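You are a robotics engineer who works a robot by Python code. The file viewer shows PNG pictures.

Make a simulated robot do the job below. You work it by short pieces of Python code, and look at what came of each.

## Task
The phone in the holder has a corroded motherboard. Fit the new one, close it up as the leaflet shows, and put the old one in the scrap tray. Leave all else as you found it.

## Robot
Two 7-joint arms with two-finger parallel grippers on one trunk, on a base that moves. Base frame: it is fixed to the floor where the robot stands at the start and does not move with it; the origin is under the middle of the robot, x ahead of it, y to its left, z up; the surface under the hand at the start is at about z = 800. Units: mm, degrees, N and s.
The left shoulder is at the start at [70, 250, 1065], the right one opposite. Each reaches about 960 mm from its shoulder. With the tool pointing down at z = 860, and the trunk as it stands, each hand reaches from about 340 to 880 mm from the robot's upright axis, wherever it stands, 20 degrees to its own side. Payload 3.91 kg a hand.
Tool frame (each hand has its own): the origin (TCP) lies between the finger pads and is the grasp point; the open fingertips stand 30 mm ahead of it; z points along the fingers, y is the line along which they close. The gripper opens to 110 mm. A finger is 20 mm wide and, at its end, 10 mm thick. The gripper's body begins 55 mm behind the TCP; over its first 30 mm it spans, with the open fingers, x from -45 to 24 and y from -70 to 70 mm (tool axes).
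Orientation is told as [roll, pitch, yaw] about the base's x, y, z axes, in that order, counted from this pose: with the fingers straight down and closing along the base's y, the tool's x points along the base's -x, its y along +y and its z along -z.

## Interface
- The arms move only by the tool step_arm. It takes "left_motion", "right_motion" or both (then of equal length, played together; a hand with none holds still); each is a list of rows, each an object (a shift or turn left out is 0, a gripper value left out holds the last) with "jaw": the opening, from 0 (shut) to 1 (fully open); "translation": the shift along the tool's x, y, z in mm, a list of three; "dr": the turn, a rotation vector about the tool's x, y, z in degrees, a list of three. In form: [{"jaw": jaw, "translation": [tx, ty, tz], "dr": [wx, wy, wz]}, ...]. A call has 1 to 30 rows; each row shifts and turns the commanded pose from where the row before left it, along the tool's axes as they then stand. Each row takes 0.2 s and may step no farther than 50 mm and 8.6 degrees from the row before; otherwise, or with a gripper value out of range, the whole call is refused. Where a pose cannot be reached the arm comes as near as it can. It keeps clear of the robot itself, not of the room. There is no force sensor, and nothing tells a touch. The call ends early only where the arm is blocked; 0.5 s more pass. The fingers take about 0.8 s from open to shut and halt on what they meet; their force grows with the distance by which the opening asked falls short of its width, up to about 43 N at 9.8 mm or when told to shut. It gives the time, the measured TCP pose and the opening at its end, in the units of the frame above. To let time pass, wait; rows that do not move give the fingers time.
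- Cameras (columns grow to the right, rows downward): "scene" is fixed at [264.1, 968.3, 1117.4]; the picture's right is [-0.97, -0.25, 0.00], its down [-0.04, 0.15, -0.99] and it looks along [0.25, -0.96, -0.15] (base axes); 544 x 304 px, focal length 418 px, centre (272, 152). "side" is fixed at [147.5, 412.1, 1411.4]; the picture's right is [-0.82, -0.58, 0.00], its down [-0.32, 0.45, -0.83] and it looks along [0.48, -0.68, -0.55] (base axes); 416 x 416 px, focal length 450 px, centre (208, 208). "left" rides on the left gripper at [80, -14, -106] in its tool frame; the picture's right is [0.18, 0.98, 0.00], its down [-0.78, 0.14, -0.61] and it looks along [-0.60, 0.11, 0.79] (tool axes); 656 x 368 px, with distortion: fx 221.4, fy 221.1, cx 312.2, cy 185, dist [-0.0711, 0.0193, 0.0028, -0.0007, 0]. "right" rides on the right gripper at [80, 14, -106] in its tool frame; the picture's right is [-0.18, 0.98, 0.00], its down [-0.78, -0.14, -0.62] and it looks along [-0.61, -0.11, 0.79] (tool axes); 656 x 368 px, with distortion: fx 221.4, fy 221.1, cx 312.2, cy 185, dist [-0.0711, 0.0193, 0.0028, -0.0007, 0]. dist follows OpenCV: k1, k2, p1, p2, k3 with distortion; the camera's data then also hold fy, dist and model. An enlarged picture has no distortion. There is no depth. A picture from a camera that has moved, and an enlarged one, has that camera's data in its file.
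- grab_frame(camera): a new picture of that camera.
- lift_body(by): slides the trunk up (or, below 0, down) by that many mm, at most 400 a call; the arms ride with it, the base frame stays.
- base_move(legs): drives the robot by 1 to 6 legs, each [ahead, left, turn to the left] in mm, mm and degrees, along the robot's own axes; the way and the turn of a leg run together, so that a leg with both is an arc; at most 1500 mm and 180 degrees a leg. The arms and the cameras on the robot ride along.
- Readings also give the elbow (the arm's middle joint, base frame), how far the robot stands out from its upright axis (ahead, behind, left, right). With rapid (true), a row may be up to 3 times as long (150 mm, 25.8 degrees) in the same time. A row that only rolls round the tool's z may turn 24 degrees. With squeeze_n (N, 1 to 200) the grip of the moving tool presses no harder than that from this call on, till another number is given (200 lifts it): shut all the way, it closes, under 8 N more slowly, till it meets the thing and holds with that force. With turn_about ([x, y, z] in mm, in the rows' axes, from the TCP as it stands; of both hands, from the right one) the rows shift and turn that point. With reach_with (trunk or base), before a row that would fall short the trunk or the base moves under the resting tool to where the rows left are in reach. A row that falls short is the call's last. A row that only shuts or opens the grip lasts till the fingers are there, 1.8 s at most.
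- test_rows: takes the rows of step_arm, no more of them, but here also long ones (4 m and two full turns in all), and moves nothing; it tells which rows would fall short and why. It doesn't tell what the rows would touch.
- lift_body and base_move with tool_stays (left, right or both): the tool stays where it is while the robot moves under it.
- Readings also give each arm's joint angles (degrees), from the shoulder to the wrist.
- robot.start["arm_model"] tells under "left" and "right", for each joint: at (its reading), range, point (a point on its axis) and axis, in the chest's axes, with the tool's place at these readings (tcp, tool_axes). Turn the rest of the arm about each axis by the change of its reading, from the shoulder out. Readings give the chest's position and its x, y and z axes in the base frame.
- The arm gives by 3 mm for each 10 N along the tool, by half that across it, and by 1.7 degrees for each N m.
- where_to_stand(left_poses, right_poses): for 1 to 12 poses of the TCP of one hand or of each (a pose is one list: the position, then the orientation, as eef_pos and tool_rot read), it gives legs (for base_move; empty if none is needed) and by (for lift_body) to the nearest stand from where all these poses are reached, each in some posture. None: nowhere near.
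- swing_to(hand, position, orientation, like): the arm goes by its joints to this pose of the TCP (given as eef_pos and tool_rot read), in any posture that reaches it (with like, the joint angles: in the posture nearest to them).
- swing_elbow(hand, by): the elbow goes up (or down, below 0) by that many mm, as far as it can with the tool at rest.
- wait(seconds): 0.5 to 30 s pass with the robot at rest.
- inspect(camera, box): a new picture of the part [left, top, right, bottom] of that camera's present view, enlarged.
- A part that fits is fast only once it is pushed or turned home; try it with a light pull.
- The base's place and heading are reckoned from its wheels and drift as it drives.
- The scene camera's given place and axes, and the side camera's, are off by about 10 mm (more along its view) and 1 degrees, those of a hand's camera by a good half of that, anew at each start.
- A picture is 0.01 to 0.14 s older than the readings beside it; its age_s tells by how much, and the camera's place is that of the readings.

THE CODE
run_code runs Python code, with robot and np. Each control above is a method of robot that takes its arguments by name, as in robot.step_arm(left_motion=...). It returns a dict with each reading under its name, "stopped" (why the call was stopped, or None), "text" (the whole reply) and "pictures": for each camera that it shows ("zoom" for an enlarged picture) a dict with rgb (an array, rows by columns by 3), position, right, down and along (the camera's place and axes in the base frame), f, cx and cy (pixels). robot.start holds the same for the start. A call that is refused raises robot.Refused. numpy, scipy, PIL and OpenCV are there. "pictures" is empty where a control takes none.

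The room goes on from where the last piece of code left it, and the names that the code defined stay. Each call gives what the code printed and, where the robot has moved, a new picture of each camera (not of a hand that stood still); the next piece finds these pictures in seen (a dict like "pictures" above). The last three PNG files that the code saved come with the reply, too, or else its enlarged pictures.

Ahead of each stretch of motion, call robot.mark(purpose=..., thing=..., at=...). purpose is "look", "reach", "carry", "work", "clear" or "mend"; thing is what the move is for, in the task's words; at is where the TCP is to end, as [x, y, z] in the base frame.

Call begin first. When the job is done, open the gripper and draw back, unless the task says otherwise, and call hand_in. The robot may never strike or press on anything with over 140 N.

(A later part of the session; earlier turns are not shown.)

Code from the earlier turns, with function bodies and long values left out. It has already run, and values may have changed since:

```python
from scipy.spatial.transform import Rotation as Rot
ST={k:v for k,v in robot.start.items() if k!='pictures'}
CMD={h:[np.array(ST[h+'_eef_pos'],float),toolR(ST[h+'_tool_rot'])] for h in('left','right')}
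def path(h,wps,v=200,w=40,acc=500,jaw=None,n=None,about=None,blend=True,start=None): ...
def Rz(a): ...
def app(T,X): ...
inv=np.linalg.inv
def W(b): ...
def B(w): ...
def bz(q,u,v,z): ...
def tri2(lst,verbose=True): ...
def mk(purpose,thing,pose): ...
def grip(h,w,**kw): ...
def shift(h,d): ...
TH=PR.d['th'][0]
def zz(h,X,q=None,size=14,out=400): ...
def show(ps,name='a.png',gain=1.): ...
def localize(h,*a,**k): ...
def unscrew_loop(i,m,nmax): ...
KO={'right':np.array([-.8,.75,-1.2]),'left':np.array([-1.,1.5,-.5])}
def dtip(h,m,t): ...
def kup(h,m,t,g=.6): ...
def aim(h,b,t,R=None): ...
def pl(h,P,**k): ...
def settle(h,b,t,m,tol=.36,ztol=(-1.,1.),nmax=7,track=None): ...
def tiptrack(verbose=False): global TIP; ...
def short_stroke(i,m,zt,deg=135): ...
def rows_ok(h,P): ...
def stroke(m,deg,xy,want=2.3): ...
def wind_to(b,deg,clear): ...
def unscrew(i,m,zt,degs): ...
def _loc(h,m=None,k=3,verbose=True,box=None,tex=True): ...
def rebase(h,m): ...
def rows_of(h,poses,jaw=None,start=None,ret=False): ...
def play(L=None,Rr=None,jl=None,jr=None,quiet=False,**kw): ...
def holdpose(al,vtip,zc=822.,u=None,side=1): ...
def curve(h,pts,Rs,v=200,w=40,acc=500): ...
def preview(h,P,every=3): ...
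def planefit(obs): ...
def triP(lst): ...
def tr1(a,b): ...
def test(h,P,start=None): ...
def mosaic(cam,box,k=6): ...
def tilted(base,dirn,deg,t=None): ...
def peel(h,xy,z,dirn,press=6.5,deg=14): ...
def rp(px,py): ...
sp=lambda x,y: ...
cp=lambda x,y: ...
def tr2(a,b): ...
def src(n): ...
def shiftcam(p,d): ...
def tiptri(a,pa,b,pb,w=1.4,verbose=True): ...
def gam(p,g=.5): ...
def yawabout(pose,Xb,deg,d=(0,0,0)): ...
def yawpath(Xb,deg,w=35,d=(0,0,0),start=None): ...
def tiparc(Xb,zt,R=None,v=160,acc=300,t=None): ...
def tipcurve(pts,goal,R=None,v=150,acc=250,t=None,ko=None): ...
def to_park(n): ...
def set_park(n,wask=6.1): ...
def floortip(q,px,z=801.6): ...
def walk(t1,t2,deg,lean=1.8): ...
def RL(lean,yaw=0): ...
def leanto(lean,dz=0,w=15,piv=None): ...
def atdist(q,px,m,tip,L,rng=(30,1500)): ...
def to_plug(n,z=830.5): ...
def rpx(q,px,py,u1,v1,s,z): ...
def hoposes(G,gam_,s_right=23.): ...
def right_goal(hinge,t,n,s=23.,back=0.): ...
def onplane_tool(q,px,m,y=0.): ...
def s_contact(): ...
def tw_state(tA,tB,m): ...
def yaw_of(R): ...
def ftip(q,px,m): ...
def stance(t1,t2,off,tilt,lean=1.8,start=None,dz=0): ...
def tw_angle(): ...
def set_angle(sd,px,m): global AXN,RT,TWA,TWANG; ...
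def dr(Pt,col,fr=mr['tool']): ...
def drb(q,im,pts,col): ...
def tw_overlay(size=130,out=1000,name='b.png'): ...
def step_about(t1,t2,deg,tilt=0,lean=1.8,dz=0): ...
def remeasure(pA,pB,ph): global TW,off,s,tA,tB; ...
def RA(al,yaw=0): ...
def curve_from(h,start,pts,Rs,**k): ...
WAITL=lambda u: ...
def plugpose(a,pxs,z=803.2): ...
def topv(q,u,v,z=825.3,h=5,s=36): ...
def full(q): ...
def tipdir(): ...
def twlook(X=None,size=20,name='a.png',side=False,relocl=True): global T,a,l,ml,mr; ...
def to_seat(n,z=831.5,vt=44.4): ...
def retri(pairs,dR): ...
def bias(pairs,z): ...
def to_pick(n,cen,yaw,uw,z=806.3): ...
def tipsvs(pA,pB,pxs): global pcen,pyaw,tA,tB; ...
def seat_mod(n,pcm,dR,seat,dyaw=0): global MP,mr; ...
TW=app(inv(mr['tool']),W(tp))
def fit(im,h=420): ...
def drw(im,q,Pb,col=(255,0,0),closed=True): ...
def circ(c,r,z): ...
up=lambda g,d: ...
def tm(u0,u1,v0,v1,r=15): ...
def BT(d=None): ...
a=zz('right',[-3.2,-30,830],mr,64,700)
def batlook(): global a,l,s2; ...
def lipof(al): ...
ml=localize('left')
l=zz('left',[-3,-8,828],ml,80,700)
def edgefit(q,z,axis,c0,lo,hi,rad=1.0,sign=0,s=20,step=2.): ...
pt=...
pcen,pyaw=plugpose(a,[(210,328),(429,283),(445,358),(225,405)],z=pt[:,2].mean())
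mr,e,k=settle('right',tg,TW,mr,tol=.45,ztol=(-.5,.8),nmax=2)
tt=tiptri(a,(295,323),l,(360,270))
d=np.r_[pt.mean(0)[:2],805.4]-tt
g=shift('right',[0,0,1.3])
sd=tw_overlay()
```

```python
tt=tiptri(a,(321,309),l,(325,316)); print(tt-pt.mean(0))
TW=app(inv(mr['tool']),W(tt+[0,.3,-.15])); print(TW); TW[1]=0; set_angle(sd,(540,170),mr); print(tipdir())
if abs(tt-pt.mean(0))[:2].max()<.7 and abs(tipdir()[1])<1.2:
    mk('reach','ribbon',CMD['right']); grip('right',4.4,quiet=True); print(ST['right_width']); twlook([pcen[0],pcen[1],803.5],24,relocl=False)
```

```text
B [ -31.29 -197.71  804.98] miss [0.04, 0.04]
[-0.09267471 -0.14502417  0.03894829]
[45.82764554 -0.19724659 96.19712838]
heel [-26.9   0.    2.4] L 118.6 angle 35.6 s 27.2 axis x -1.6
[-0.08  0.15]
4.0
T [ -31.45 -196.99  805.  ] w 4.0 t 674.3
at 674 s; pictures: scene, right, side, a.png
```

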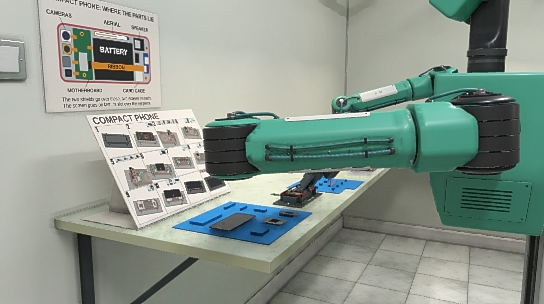

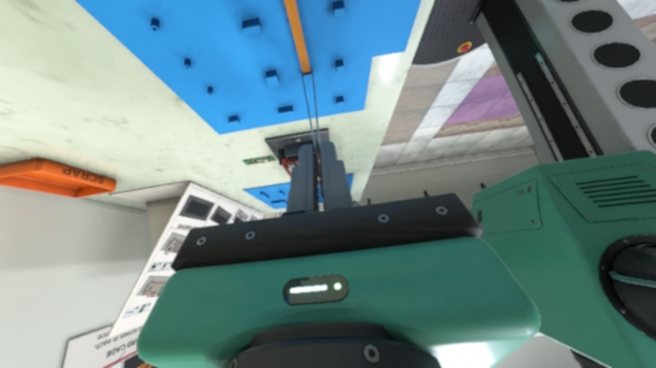

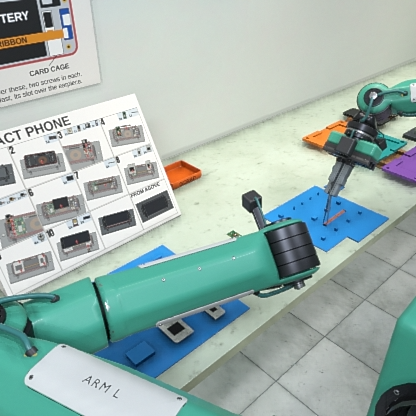

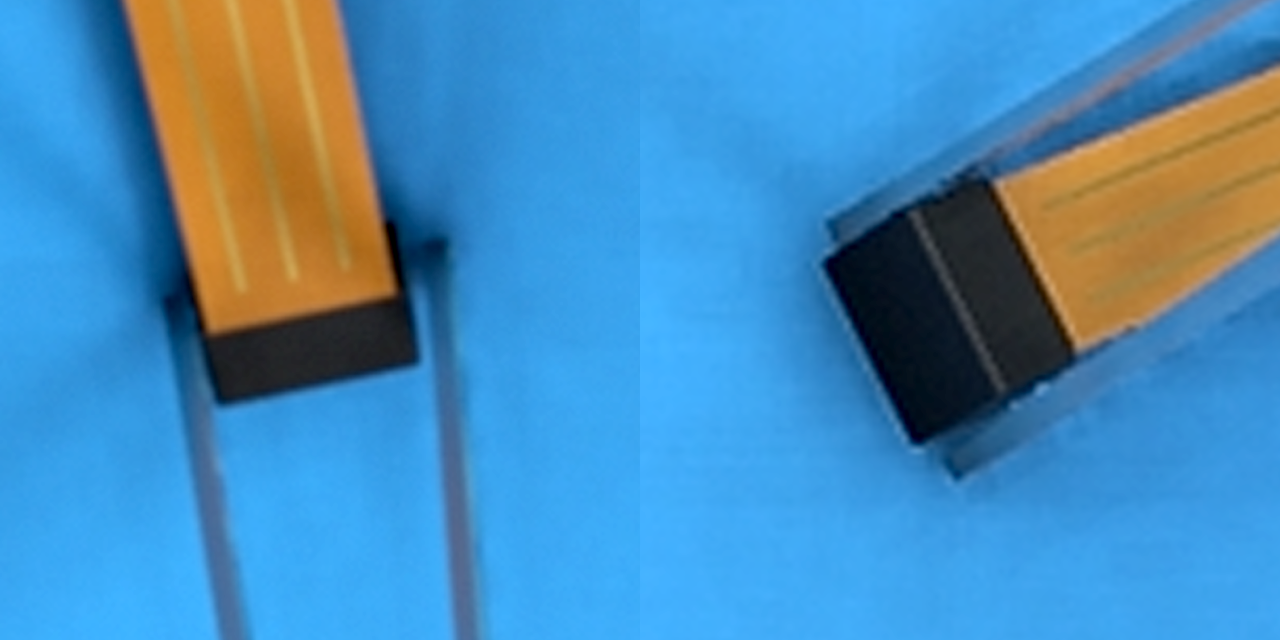

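```python
tA=ftip(a,(177,297),mr); tB=ftip(a,(434,241),mr); pcen,pyaw=plugpose(a,[(203,337),(405,294),(419,362),(218,405)],z=804.9); print(tA.round(2),tB.round(2)); tw_state(tA,tB,mr)
print(tiptri(a,(177,297),l,(191,230)),tiptri(a,(434,241),l,(312,470)))
```

```text
[[-26.88, -199.03, 804.79], [-34.53, -199.24, 804.79], [-34.63, -195.92, 804.79], [-26.89, -195.68, 804.79]] centre [ -30.73 -197.47  804.79] yaw 1.7 0.9
[ -26.01 -197.11  801.49] [ -35.86 -197.42  801.49]
s 23.7 gap 8.9 N 0.212 w 4.0 pad-tips [-0.3 -0.1 85. ]
B [ -25.92 -197.22  801.68] miss [0.09, 0.09]
B [ -35.93 -197.56  801.66] miss [0.08, 0.08]
[ -25.9175525  -197.22217495  801.67595355] [ -35.92828837 -197.56331609  801.66458661]
at 674 s; pictures: none, as the robot has not moved
```

```python
mk('reach','ribbon',CMD['right']); grip('right',0,squeeze_n=4,quiet=True); print(ST['right_width']); grip('right',0,squeeze_n=200,quiet=True); twlook([pcen[0],pcen[1],803.5],24,relocl=False); sd=tw_overlay()
```

```text
3.2
T [ -31.12 -196.93  805.4 ] w 2.1 t 676.1
at 676 s; pictures: scene, side, a.png, b.png
```

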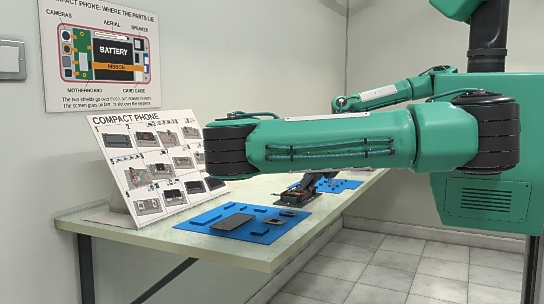

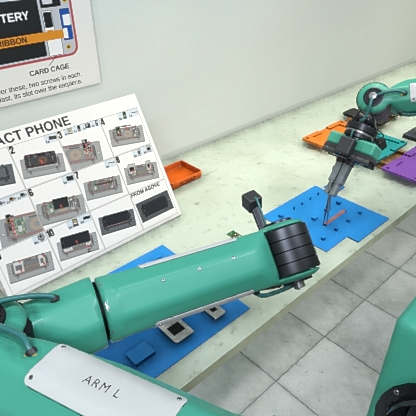

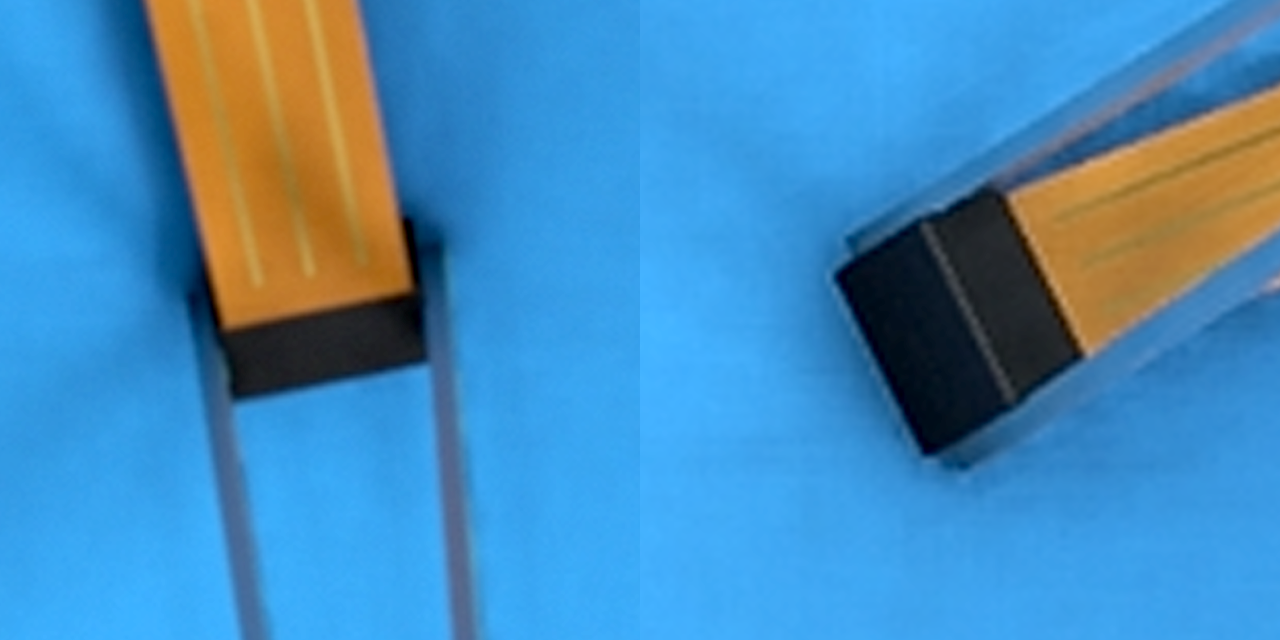

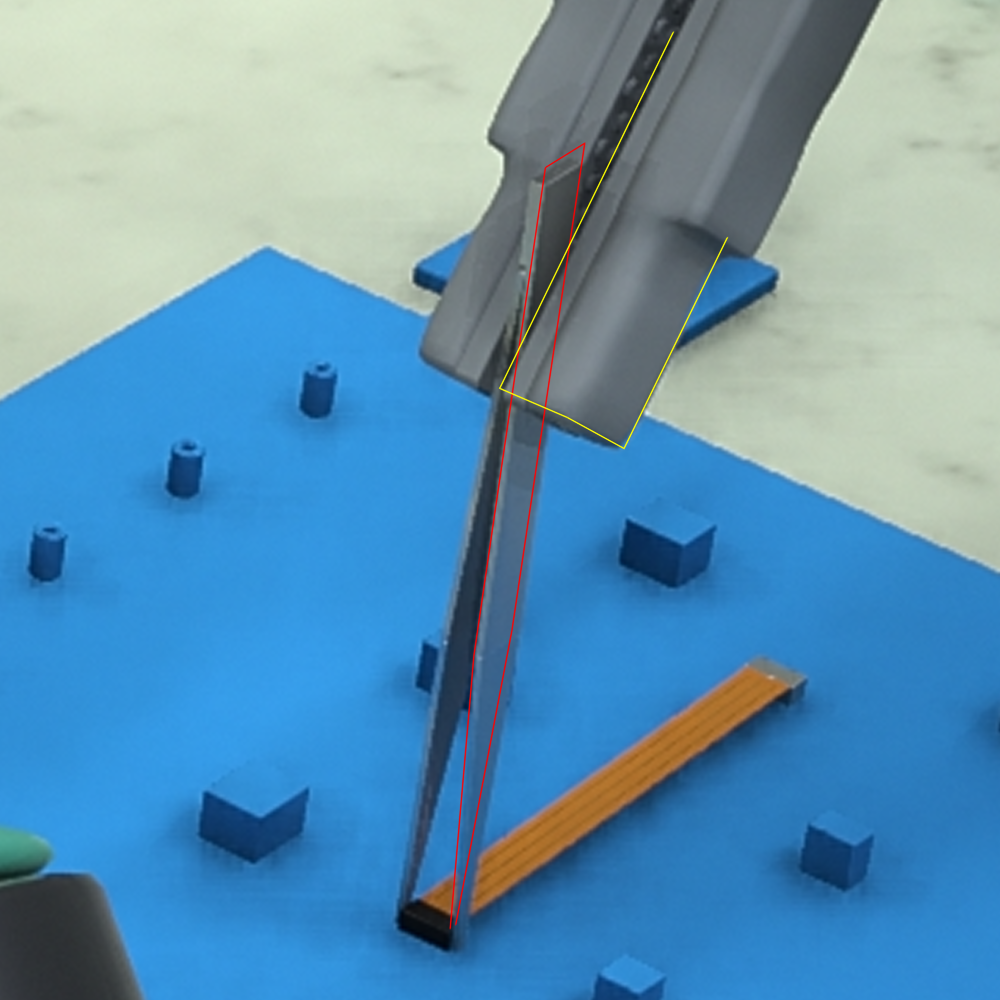

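```python
tA=ftip(a,(200,291),mr); tB=ftip(a,(432,246),mr); pcen,pyaw=plugpose(a,[(218,332),(418,291),(430,361),(232,400)],z=804.9); print(tA.round(2),tB.round(2))
TW=app(inv(mr['tool']),W((tA+tB)/2)); print(TW.round(2)); TW[1]=-.2; set_angle(sd,(538,180),mr); MP=app(inv(mr['tool']),W(pcen))
dl=mr['tool'][:3,:3].copy(); RIBR=CMD['right'][1].copy(); print(tipdir())
c=B(app(mr['tool'],TW)); Rr_=Rz(-1.15)@CMD['right'][1]
PR_,gR=tipcurve([[c[0],c[1],848],[-20,-80,848],[-10.3,28.2,848]],[-10.3,28.2,832.5],R=Rr_,ko=[-.2,-.5,-.2],v=120,acc=180)
print([B(p+R@TW).round(0).tolist() for p,R in PR_])
pc=gR[1].T@(ml['position']-gR[0]); print('left camera in right tool frame',pc.round(0))
if test('right',PR_):
    mk('carry','ribbon',gR); pl('right',PR_); twlook([-10.3,28,831],26); print(tipdir(),yaw_of(mr['tool'][:3,:3]))
    a2=zz('right',[-10.3,-57,830],mr,26,640); l2=zz('left',[-10.3,-57,830],ml,26,640); show([gam(a2,.8),gam(l2,.8)],'b.png')
```

```text
[[-26.99, -199.13, 804.79], [-34.55, -199.26, 804.79], [-34.57, -195.88, 804.79], [-26.97, -195.81, 804.79]] centre [ -30.77 -197.52  804.79] yaw 0.7 0.0
[ -26.43 -197.2   801.49] [ -35.28 -197.23  801.49]
[48.34 -0.27 99.2 ]
heel [-24.4   0.    4.7] L 119.3 angle 35.5 s 23.7 axis x -1.0
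[-0.17  0.17]
[[-32.0, -196.0, 804.0], [-32.0, -196.0, 814.0], [-31.0, -195.0, 832.0], [-30.0, -179.0, 847.0], [-27.0, -156.0, 848.0], [-25.0, -132.0, 848.0], [-23.0, -109.0, 848.0], [-21.0, -85.0, 848.0], [-18.0, -61.0, 848.0], [-16.0, -38.0, 848.0], [-14.0, -14.0, 848.0], [-12.0, 9.0, 848.0], [-10.0, 26.0, 846.0], [-10.0, 29.0, 836.0], [-10.0, 29.0, 833.0]]
left camera in right tool frame [-157.   78.    2.]
every row is in reach
T [-10.58  28.53 832.11] w 2.1 t 679.5
[0.15 0.66] -0.10886941805057516
at 680 s; pictures: scene, right, side, a.png, b.png
```

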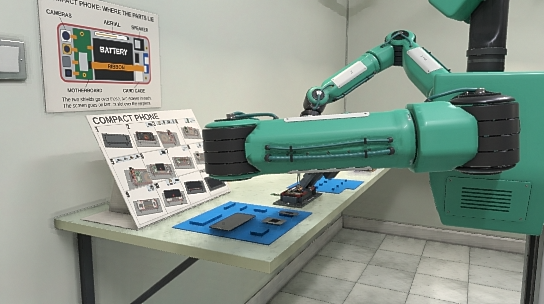

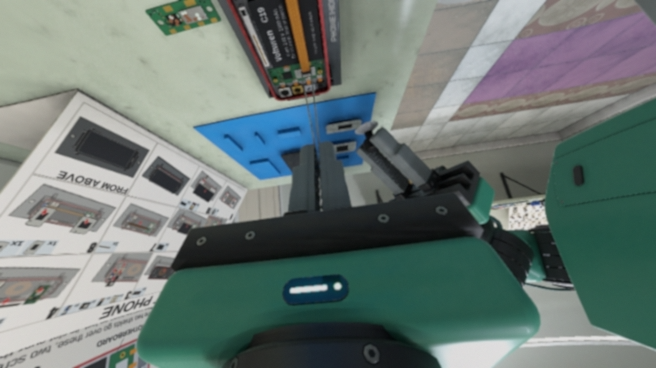

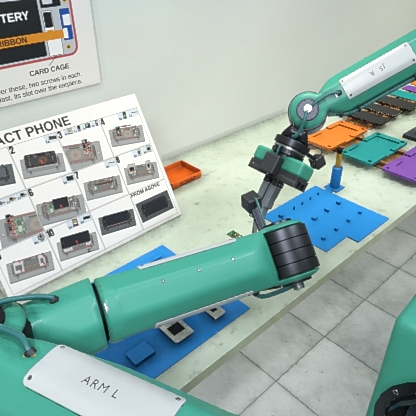

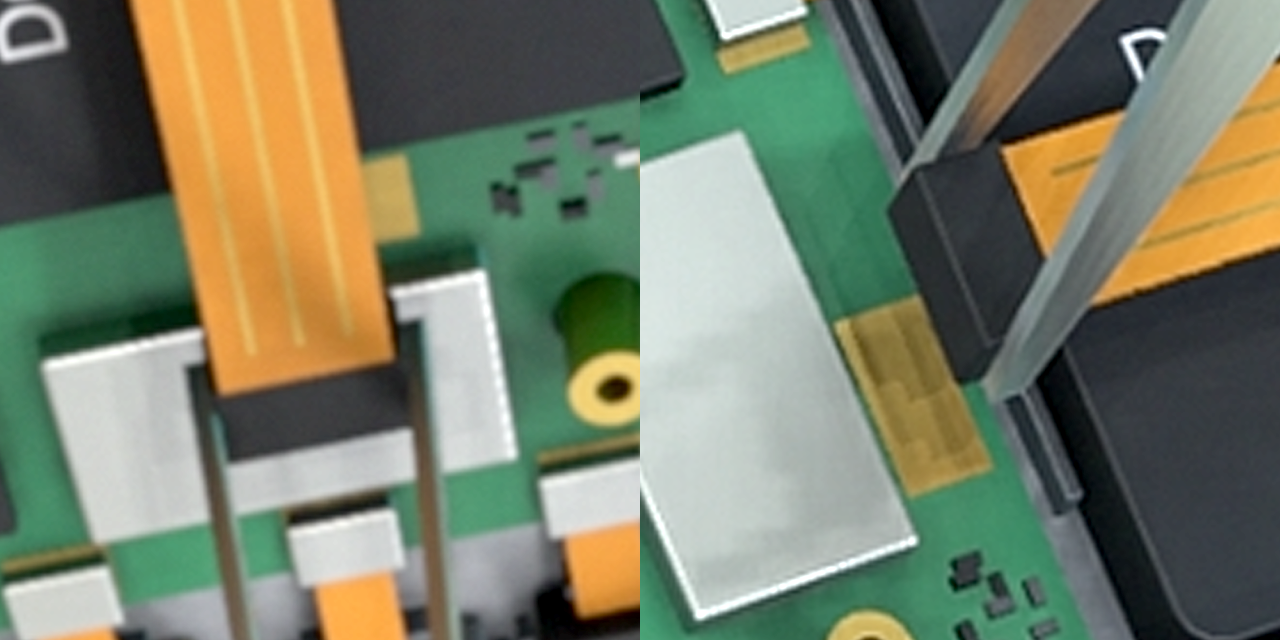

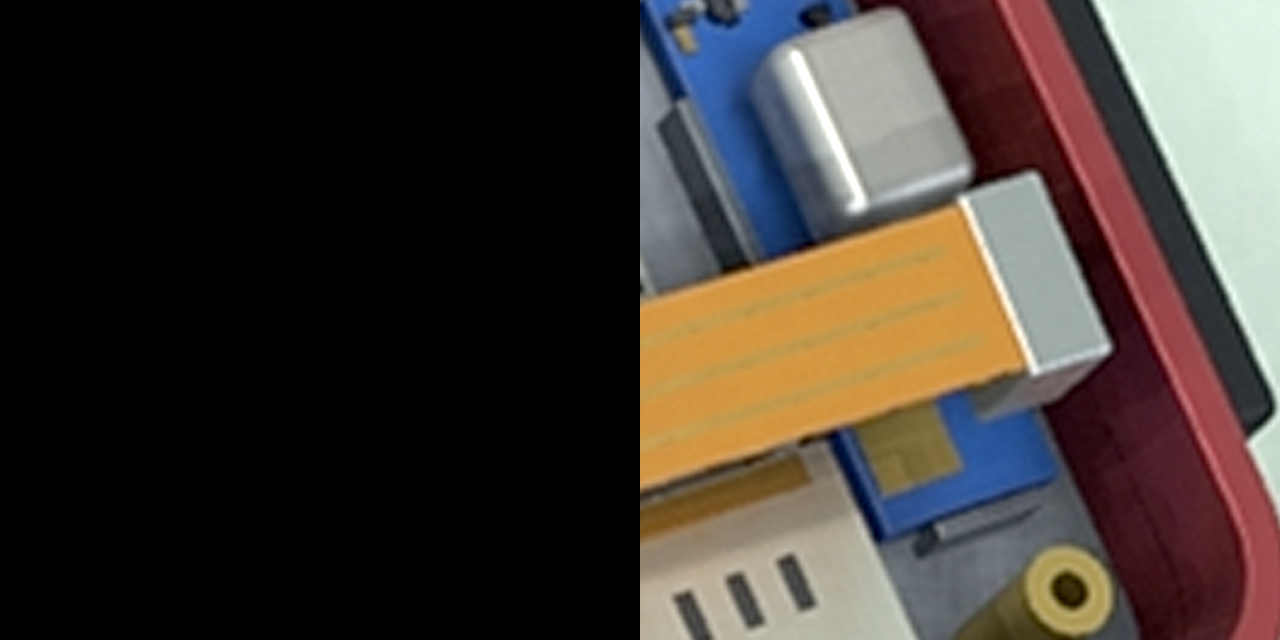

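```python
dR=bias([((485,270),(276,541))],826.9); print(dR)
c=np.array([B(tri2([(a,*pa),(l,*pb)])) for pa,pb in [((218,395),(361,146)),((228,463),(275,168)),((408,430),(350,347))]]); print(c.round(2)); bc=(c[0]+c[2])/2; print('black',bc.round(2),B(app(mr['tool'],MP)).round(2))
def silver(l2,pxs,bc):
    zs=np.arange(bc[2]-8,bc[2]+6,.02); best=min(zs,key=lambda z:abs(np.linalg.norm(np.mean([bz(l2,*p,z) for p in pxs],0)-bc)-85.25)); return np.mean([bz(l2,*p,best) for p in pxs],0)
sc_=silver(l2,[(320,201),(393,170),(471,347),(391,373)],bc); print('silver',sc_.round(2))
sk=np.array([bz(l,*p,825.35) for p in [(197,324),(279,296),(352,469),(270,496)]]); print('socket',sk.round(2),sk.mean(0).round(2))
print([bz(l2,*p,825.35).round(2) for p in [(245,498),(322,472)]])
aw=zz('right',[-10.3,5,835],mr,70,1000)
for z in (bc[2]-.2,):
    print(edgefit(aw,z,0,bc[0]+3.75,-12,24,1.2),edgefit(aw,z,0,bc[0]-3.75,-12,24,1.2))
show([gam(aw['rgb'] if False else aw,.8)],'a.png')
```

```text
bias [0.19 0.14 0.  ]
[0.1949207  0.13623982 0.        ]
B [ -5.99  25.96 835.66] miss [0.03, 0.03]
B [ -5.68  29.65 835.54] miss [0.05, 0.05]
B [-13.32  29.76 835.53] miss [0.15, 0.15]
[[ -5.99  25.96 835.66]
 [ -5.68  29.65 835.54]
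 [-13.32  29.76 835.53]]
black [ -9.65  27.86 835.59] [-10.44  28.19 835.41]
silver [-10.89 -57.36 833.74]
socket [[ -6.59  30.05 825.37]
 [ -6.59  26.19 825.36]
 [-14.55  26.27 825.36]
 [-14.49  30.11 825.37]] [-10.55  28.15 825.36]
[array([-14.57, -54.8 , 825.32]), array([-14.6 , -58.61, 825.32])]
(np.float64(-6.4), np.float64(-1.1), 17, 18) (np.float64(-13.64), np.float64(-1.15), 16, 18)
at 680 s; pictures: a.png
```

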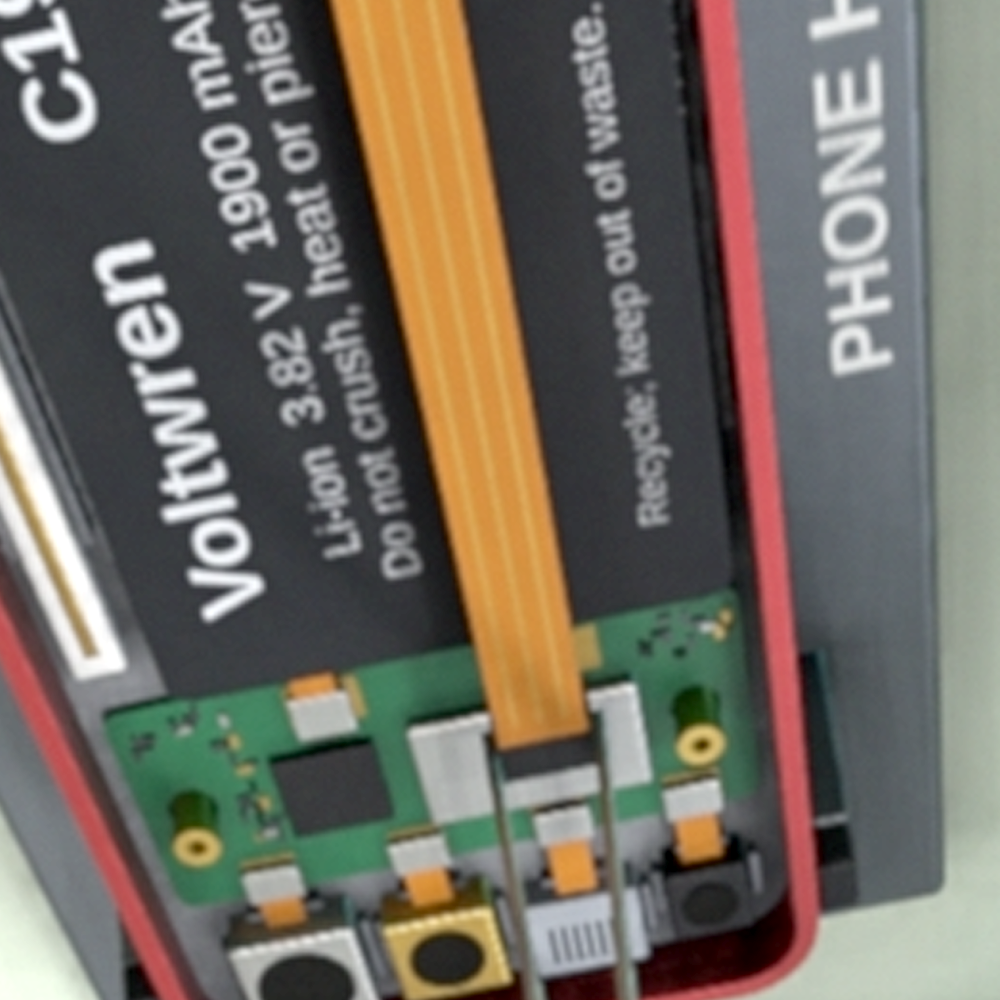

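```python
MP=app(inv(mr['tool']),W(bc-[.1,.07,0])); kup('right',mr,MP,.7)
Rr_=Rz(.85)@Rz(TH)@Rot.from_rotvec([-np.radians(.85),0,0]).as_matrix()@Rz(-TH)@CMD['right'][1]
tg=np.array([-10.68,28.1,831.2]); g=aim('right',tg,MP,Rr_); mk('carry','ribbon',g); pl('right',path('right',[g],v=10,w=10,about=MP))
mr=localize('right',verbose=False); mr,e,k=settle('right',tg,MP,mr,tol=.4,ztol=(-.8,.8),nmax=2); print(e.round(2),k)
def riblook(z):
    global l2
    twlook([-10.3,28,z],22); l2=zz('left',[-10.3,-57,z],ml,22,640); aw=zz('right',[-10.3,5,z],mr,70,640); show([gam(aw,.8),gam(l2,.8)],'b.png'); print(B(app(mr['tool'],MP)).round(2),tipdir(),dtip('right',mr,MP).round(2),KO['right'].round(2))
riblook(829)
```

```text
[-0.19 -0.36 -0.33] 2
T [-11.32  29.13 828.02] w 2.1 t 681.2
[-10.48  28.47 831.52] [ 0.18 -0.51] [ 0.62 -0.35 -0.79] [ 0.54 -0.52 -0.9 ]
at 681 s; pictures: scene, right, side, a.png, b.png
```

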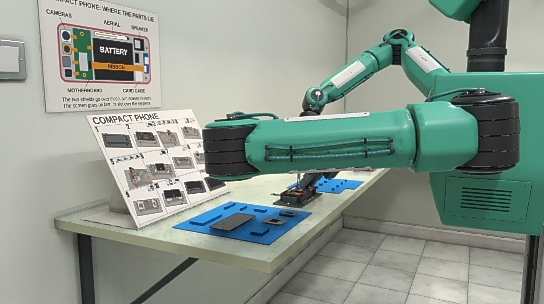

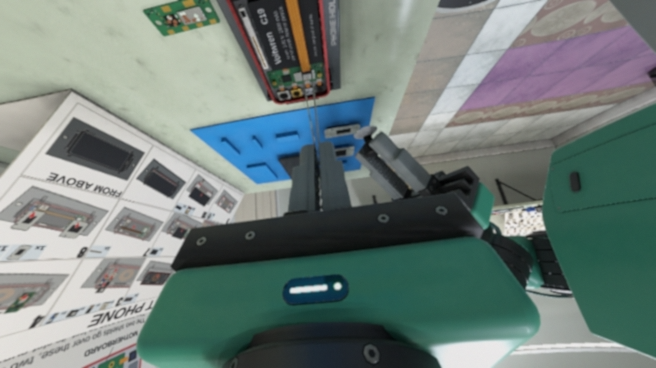

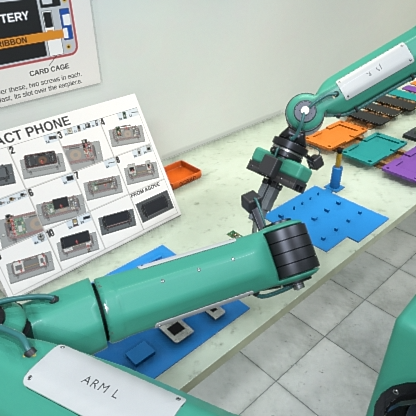

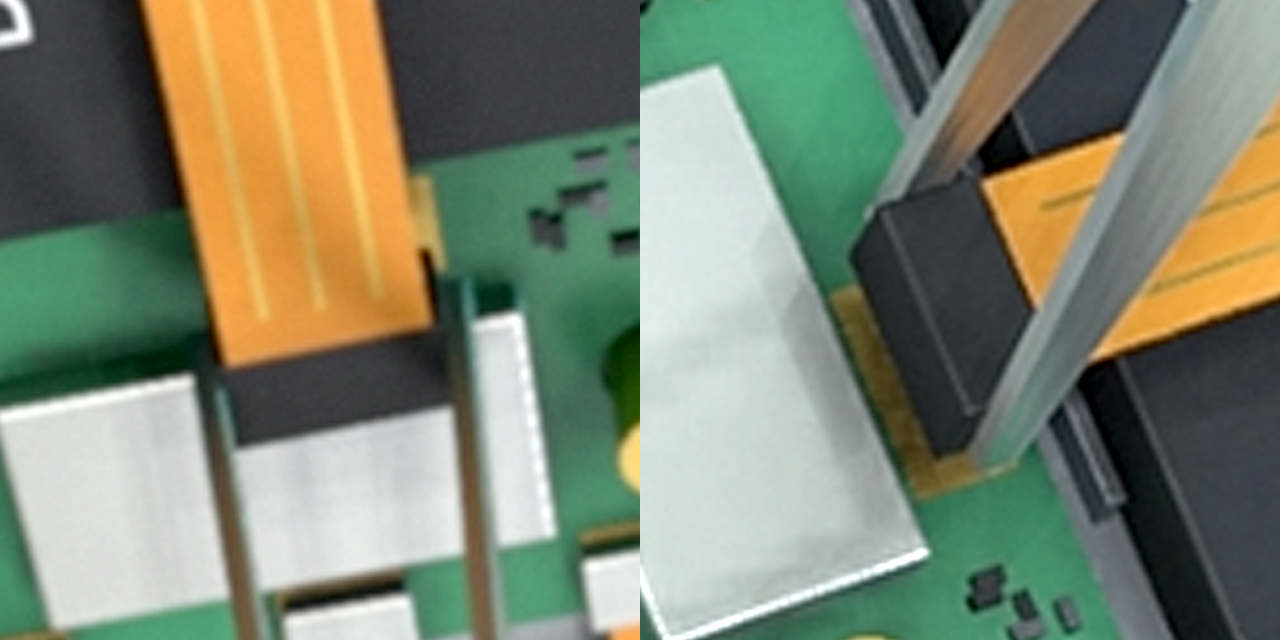

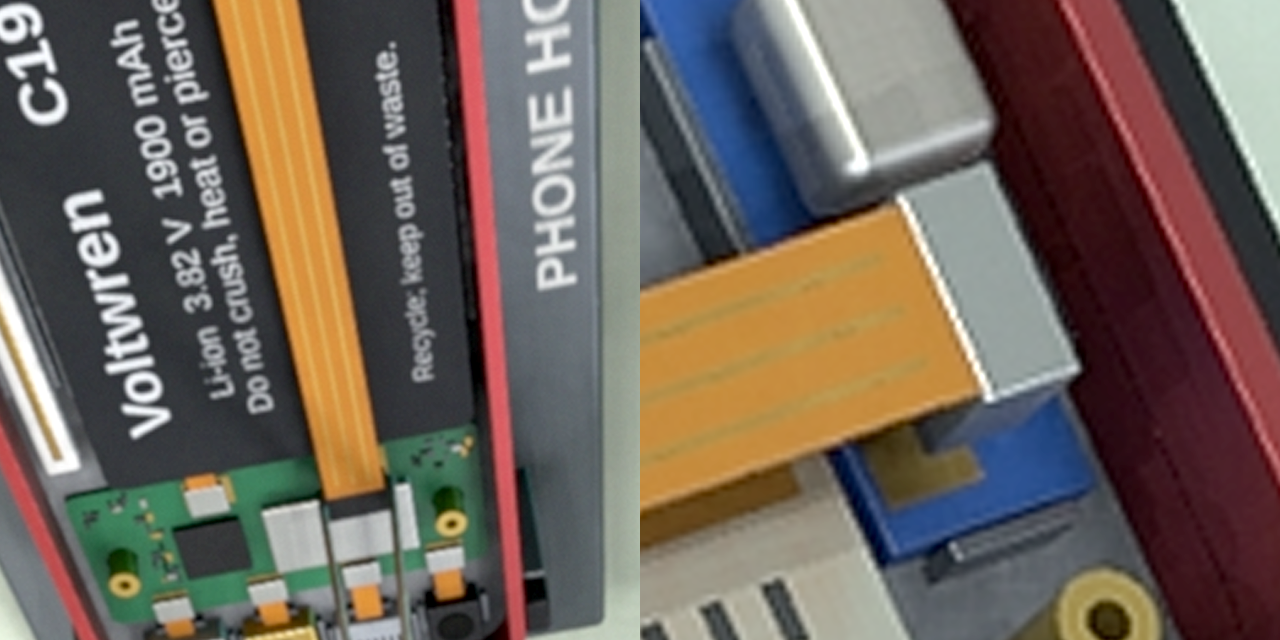

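```python
dR=bias([((522,313),(288,552))],826.9)
c=np.array([B(tri2([(a,*pa),(l,*pb)],False)) for pa,pb in [((220,372),(339,176)),((236,448),(240,205)),((452,407),(327,414))]]); bc=(c[0]+c[2])/2; print(c.round(2),'black',bc.round(2))
sc_=silver(l2,[(257,194),(346,162),(438,368),(346,401)],bc); print('silver',sc_.round(2))
print([bz(l,*p,825.35).round(2) for p in [(190,297),(278,500),(376,467)]],[bz(l2,*p,825.35).round(2) for p in [(252,509),(345,477)]])
```

```text
bias [0.27 0.   0.  ]
[[ -6.8   26.72 831.69]
 [ -6.66  30.34 831.47]
 [-14.34  30.4  831.36]] black [-10.57  28.56 831.52]
silver [-10.08 -56.69 830.97]
[array([ -6.63,  30.17, 825.37]), array([-14.47,  30.16, 825.37]), array([-14.51,  26.31, 825.36])] [array([-14.45, -54.95, 825.32]), array([-14.47, -58.84, 825.32])]
at 681 s; pictures: none, as the robot has not moved
```

```python
g=aim('right',[-10.68,28.15,828.8],MP,Rz(-.22)@CMD['right'][1]); mk('carry','ribbon',g); pl('right',path('right',[g],v=5,acc=30,about=MP)); riblook(828)
```

```text
T [-11.85  28.96 825.39] w 2.1 t 682.5
[-11.02  28.29 828.89] [ 0.17 -0.46] [ 0.28 -0.38 -0.86] [ 0.54 -0.52 -0.9 ]
at 682 s; pictures: scene, side, a.png, b.png
```

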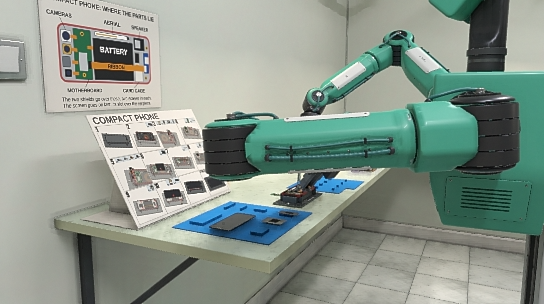

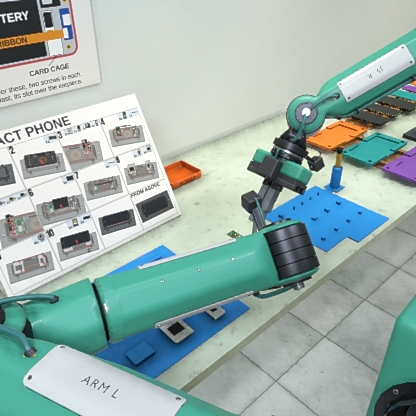

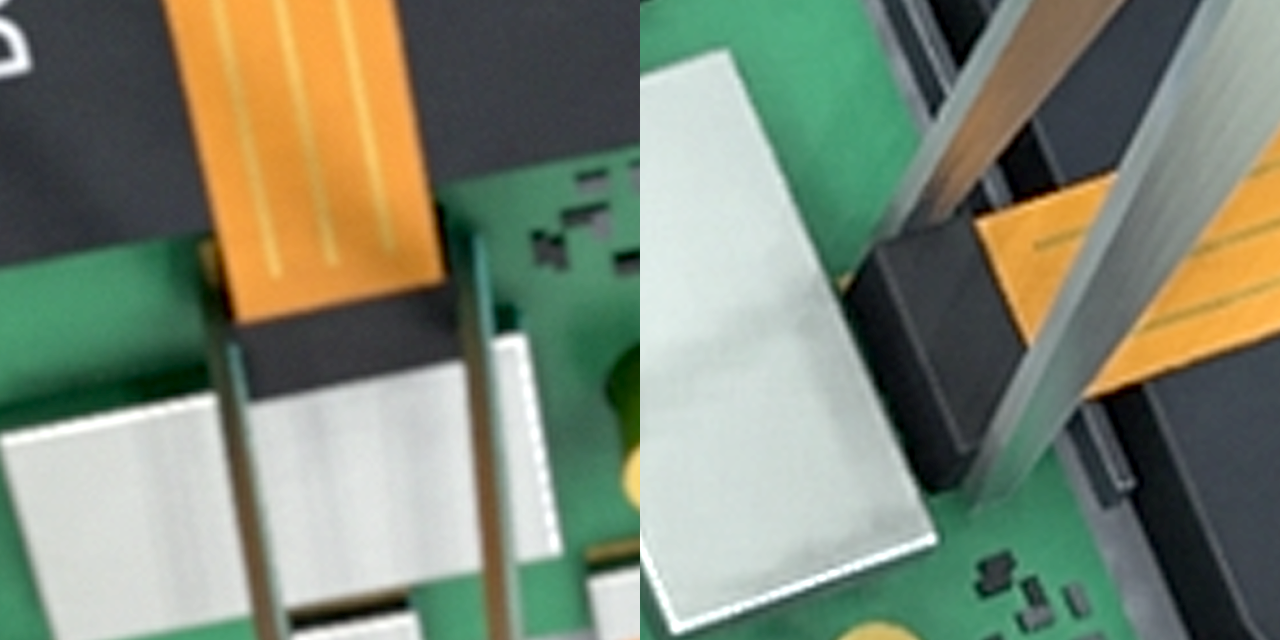

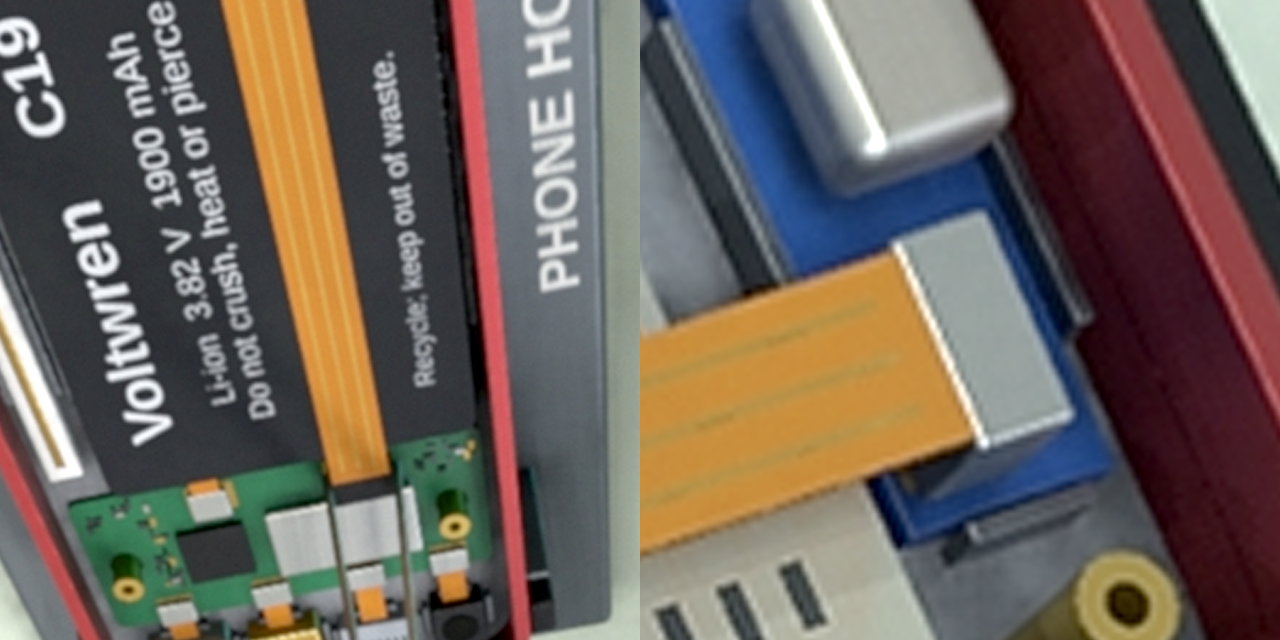

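```python
def ribpos(pb,ps):
    c=np.array([B(tri2([(a,*pa),(l,*pl_)],False)) for pa,pl_ in pb]); print('black',((c[0]+c[2])/2).round(2),'silver',np.mean([bz(l2,*p,828.95) for p in ps],0).round(2))
ribpos([((232,326),(333,218)),((250,401),(235,247)),((463,360),(322,452))],[(250,244),(343,209),(435,414),(342,447)])
g1=shift('right',[.35,0,0]); g=shift('right',[.35,0,-3.0]); mk('work','ribbon',g); pl('right',[g1]+path('right',[g],v=6,acc=30,start=g1)); riblook(828)
```

```text
black [-11.16  28.4  828.81] silver [-11.18 -56.79 828.92]
T [-11.24  29.04 825.12] w 2.1 t 683.7
[-10.42  28.37 828.61] [ 0.25 -0.28] [ 0.48 -0.31  1.8 ] [ 0.54 -0.52 -0.9 ]
at 684 s; pictures: scene, side, a.png, b.png
```

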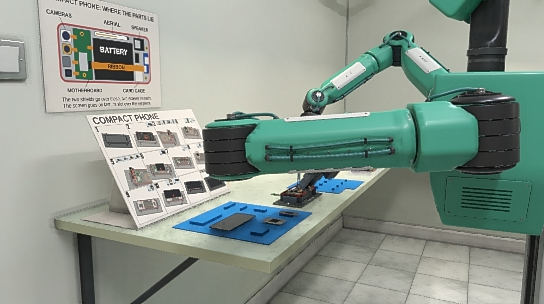

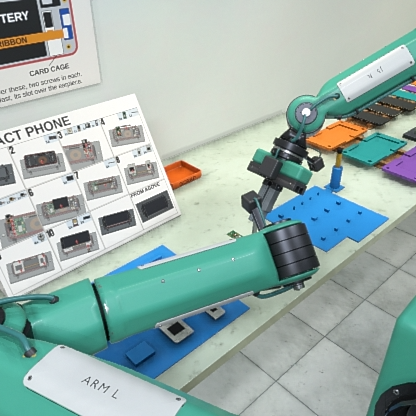

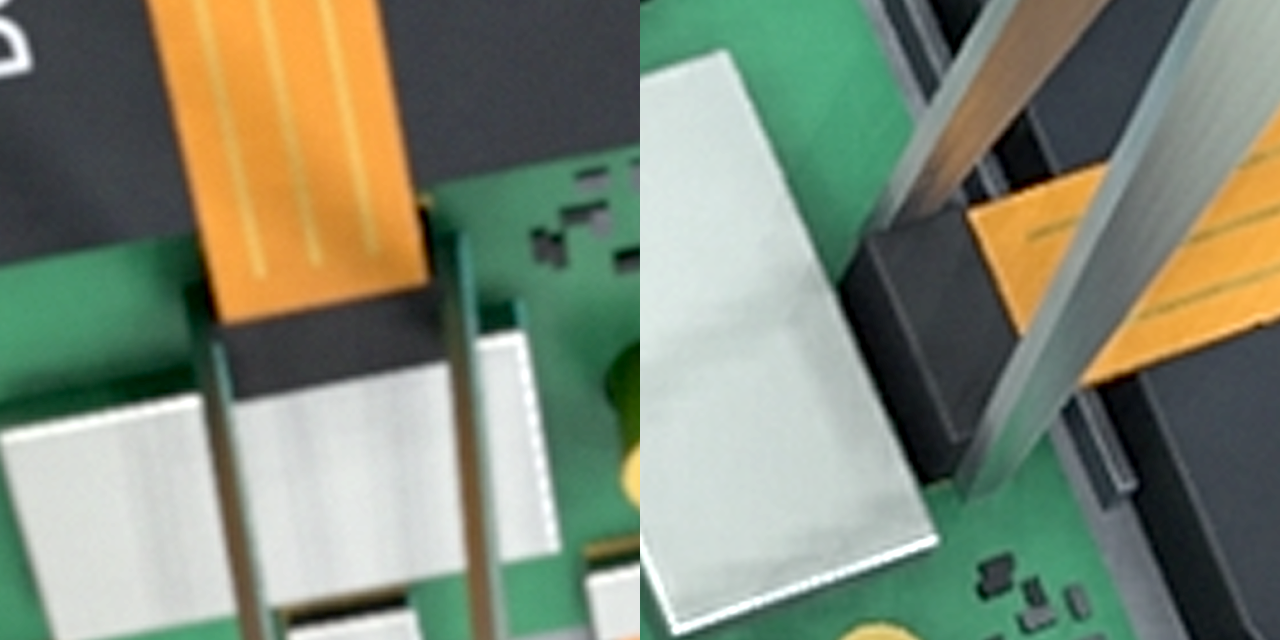

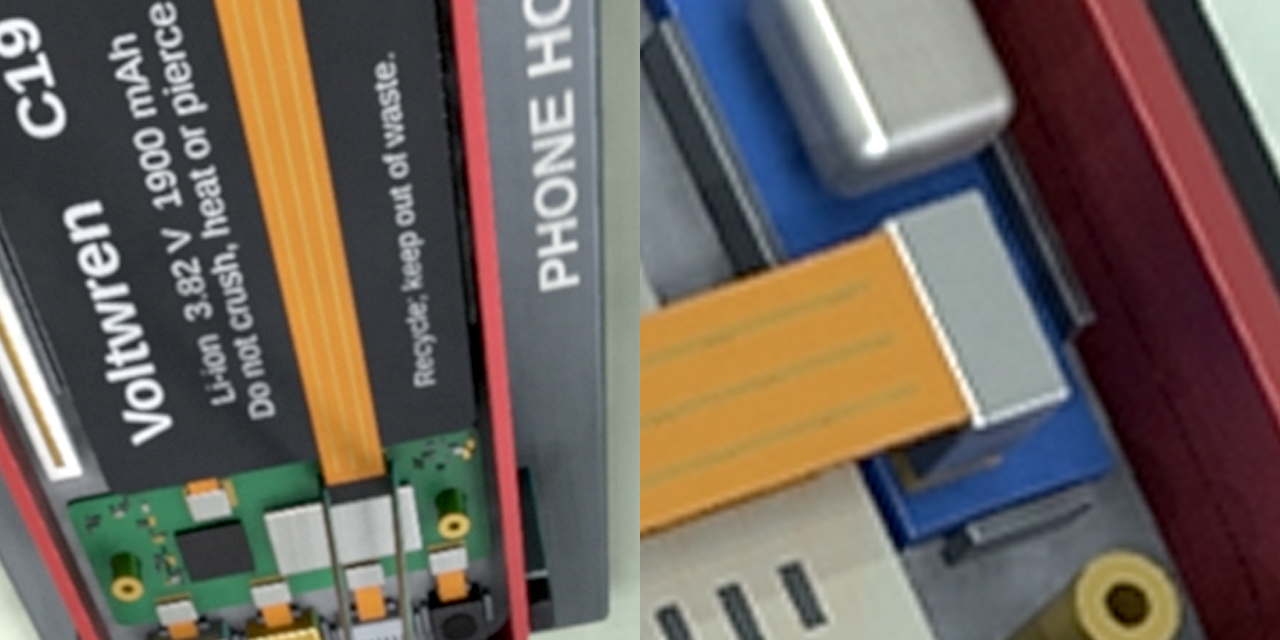

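```python
ribpos([((214,326),(326,208)),((232,402),(227,237)),((445,362),(313,442))],[(245,225),(338,190),(428,393),(336,426)])
g1=shift('right',[0,0,2.2]); g=shift('right',[0,0,5.2]); mk('clear','ribbon',g)
pl('right',[g1,g1],jr=0,squeeze_n=3); pl('right',path('right',[g],v=5,acc=30)); riblook(828)
```

```text
black [-10.61  28.43 828.64] silver [-10.46 -56.91 828.92]
T [-11.31  29.52 828.25] w 3.2 t 685.7
[-10.47  28.87 831.75] [-0.01 -0.72] [ 0.43  0.18 -0.22] [ 0.54 -0.52 -0.9 ]
at 686 s; pictures: scene, right, side, a.png, b.png
```

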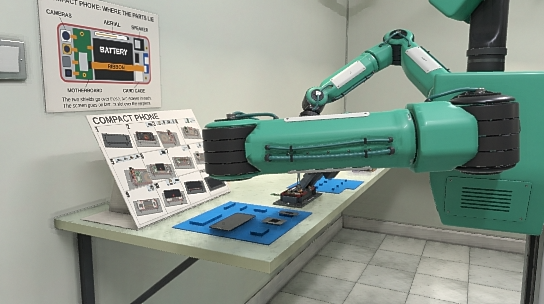

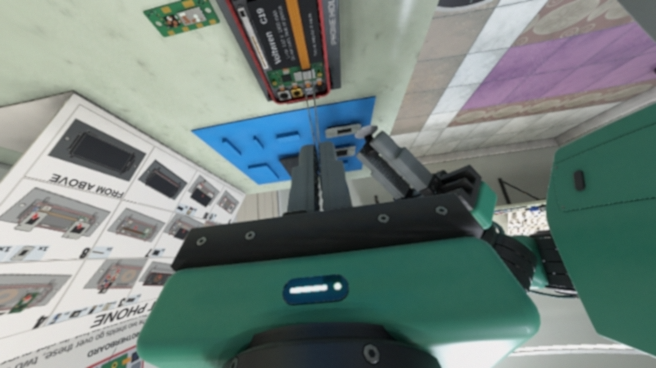

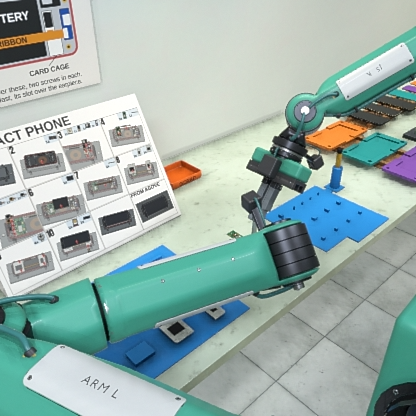

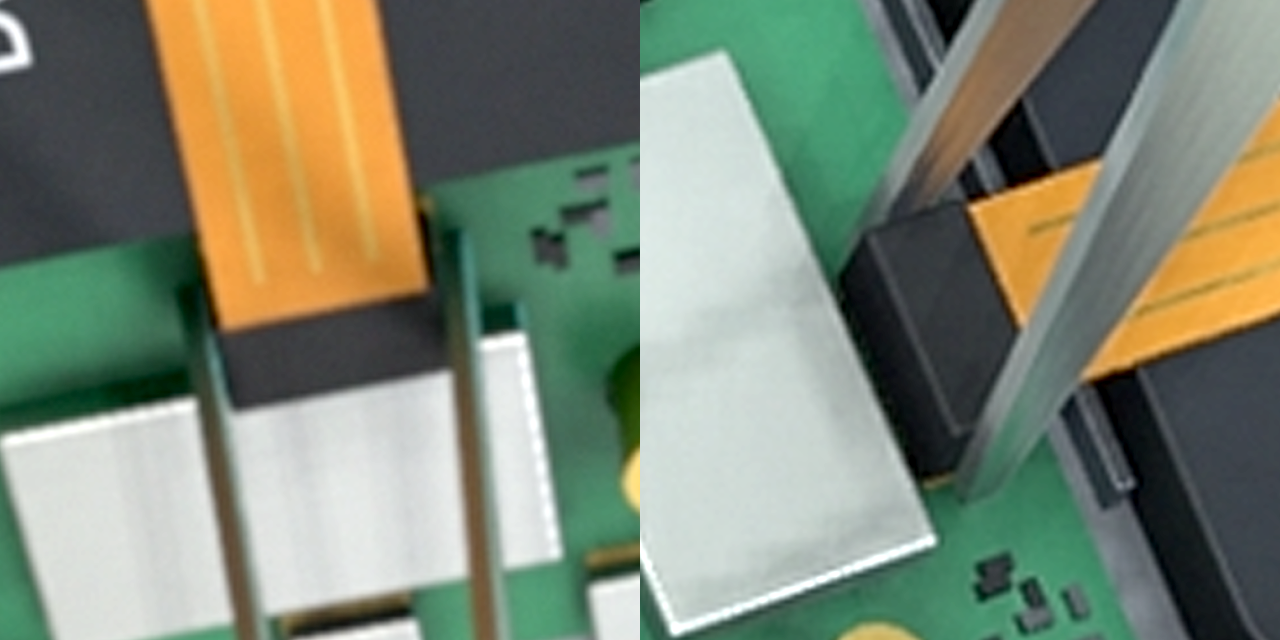

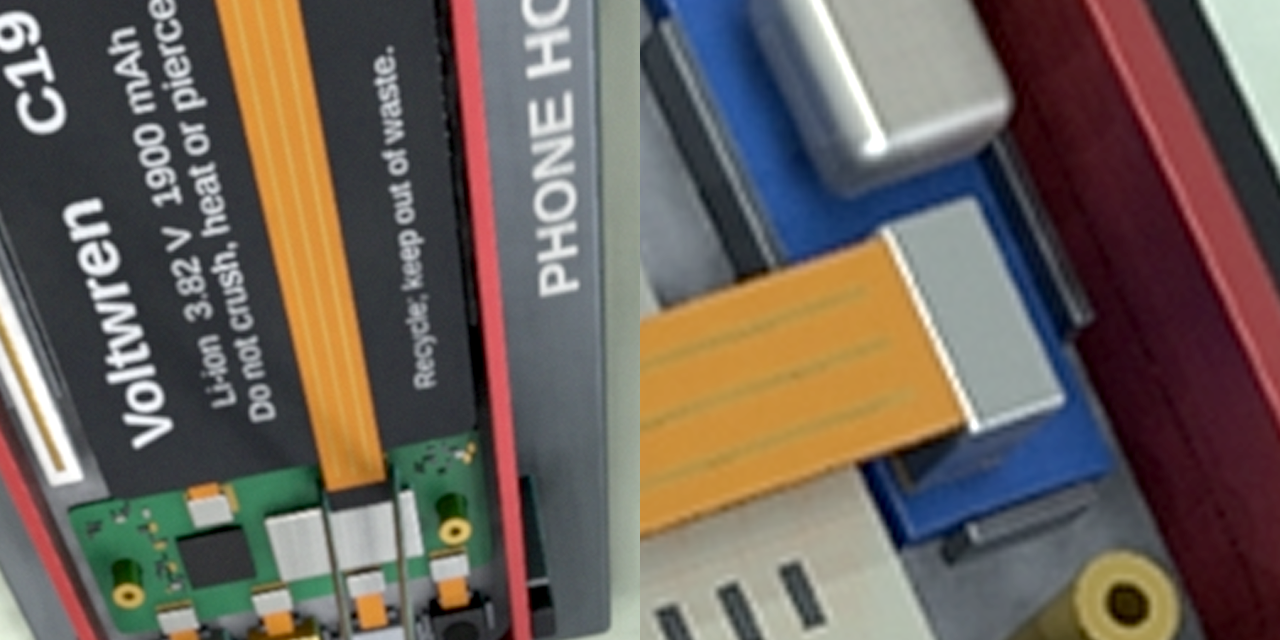

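```python
grip('right',0,squeeze_n=5,quiet=True); print(ST['right_width'])
g=shift('right',[0,0,2.4]); mk('clear','ribbon',g); pl('right',path('right',[g],v=5,acc=30)); riblook(828)
```

```text
3.2
T [-11.22  28.92 830.32] w 3.0 t 686.9
[-10.38  28.27 833.82] [-0.04 -0.7 ] [ 0.52 -0.4  -0.6 ] [ 0.54 -0.52 -0.9 ]
at 687 s; pictures: scene, side, a.png, b.png
```

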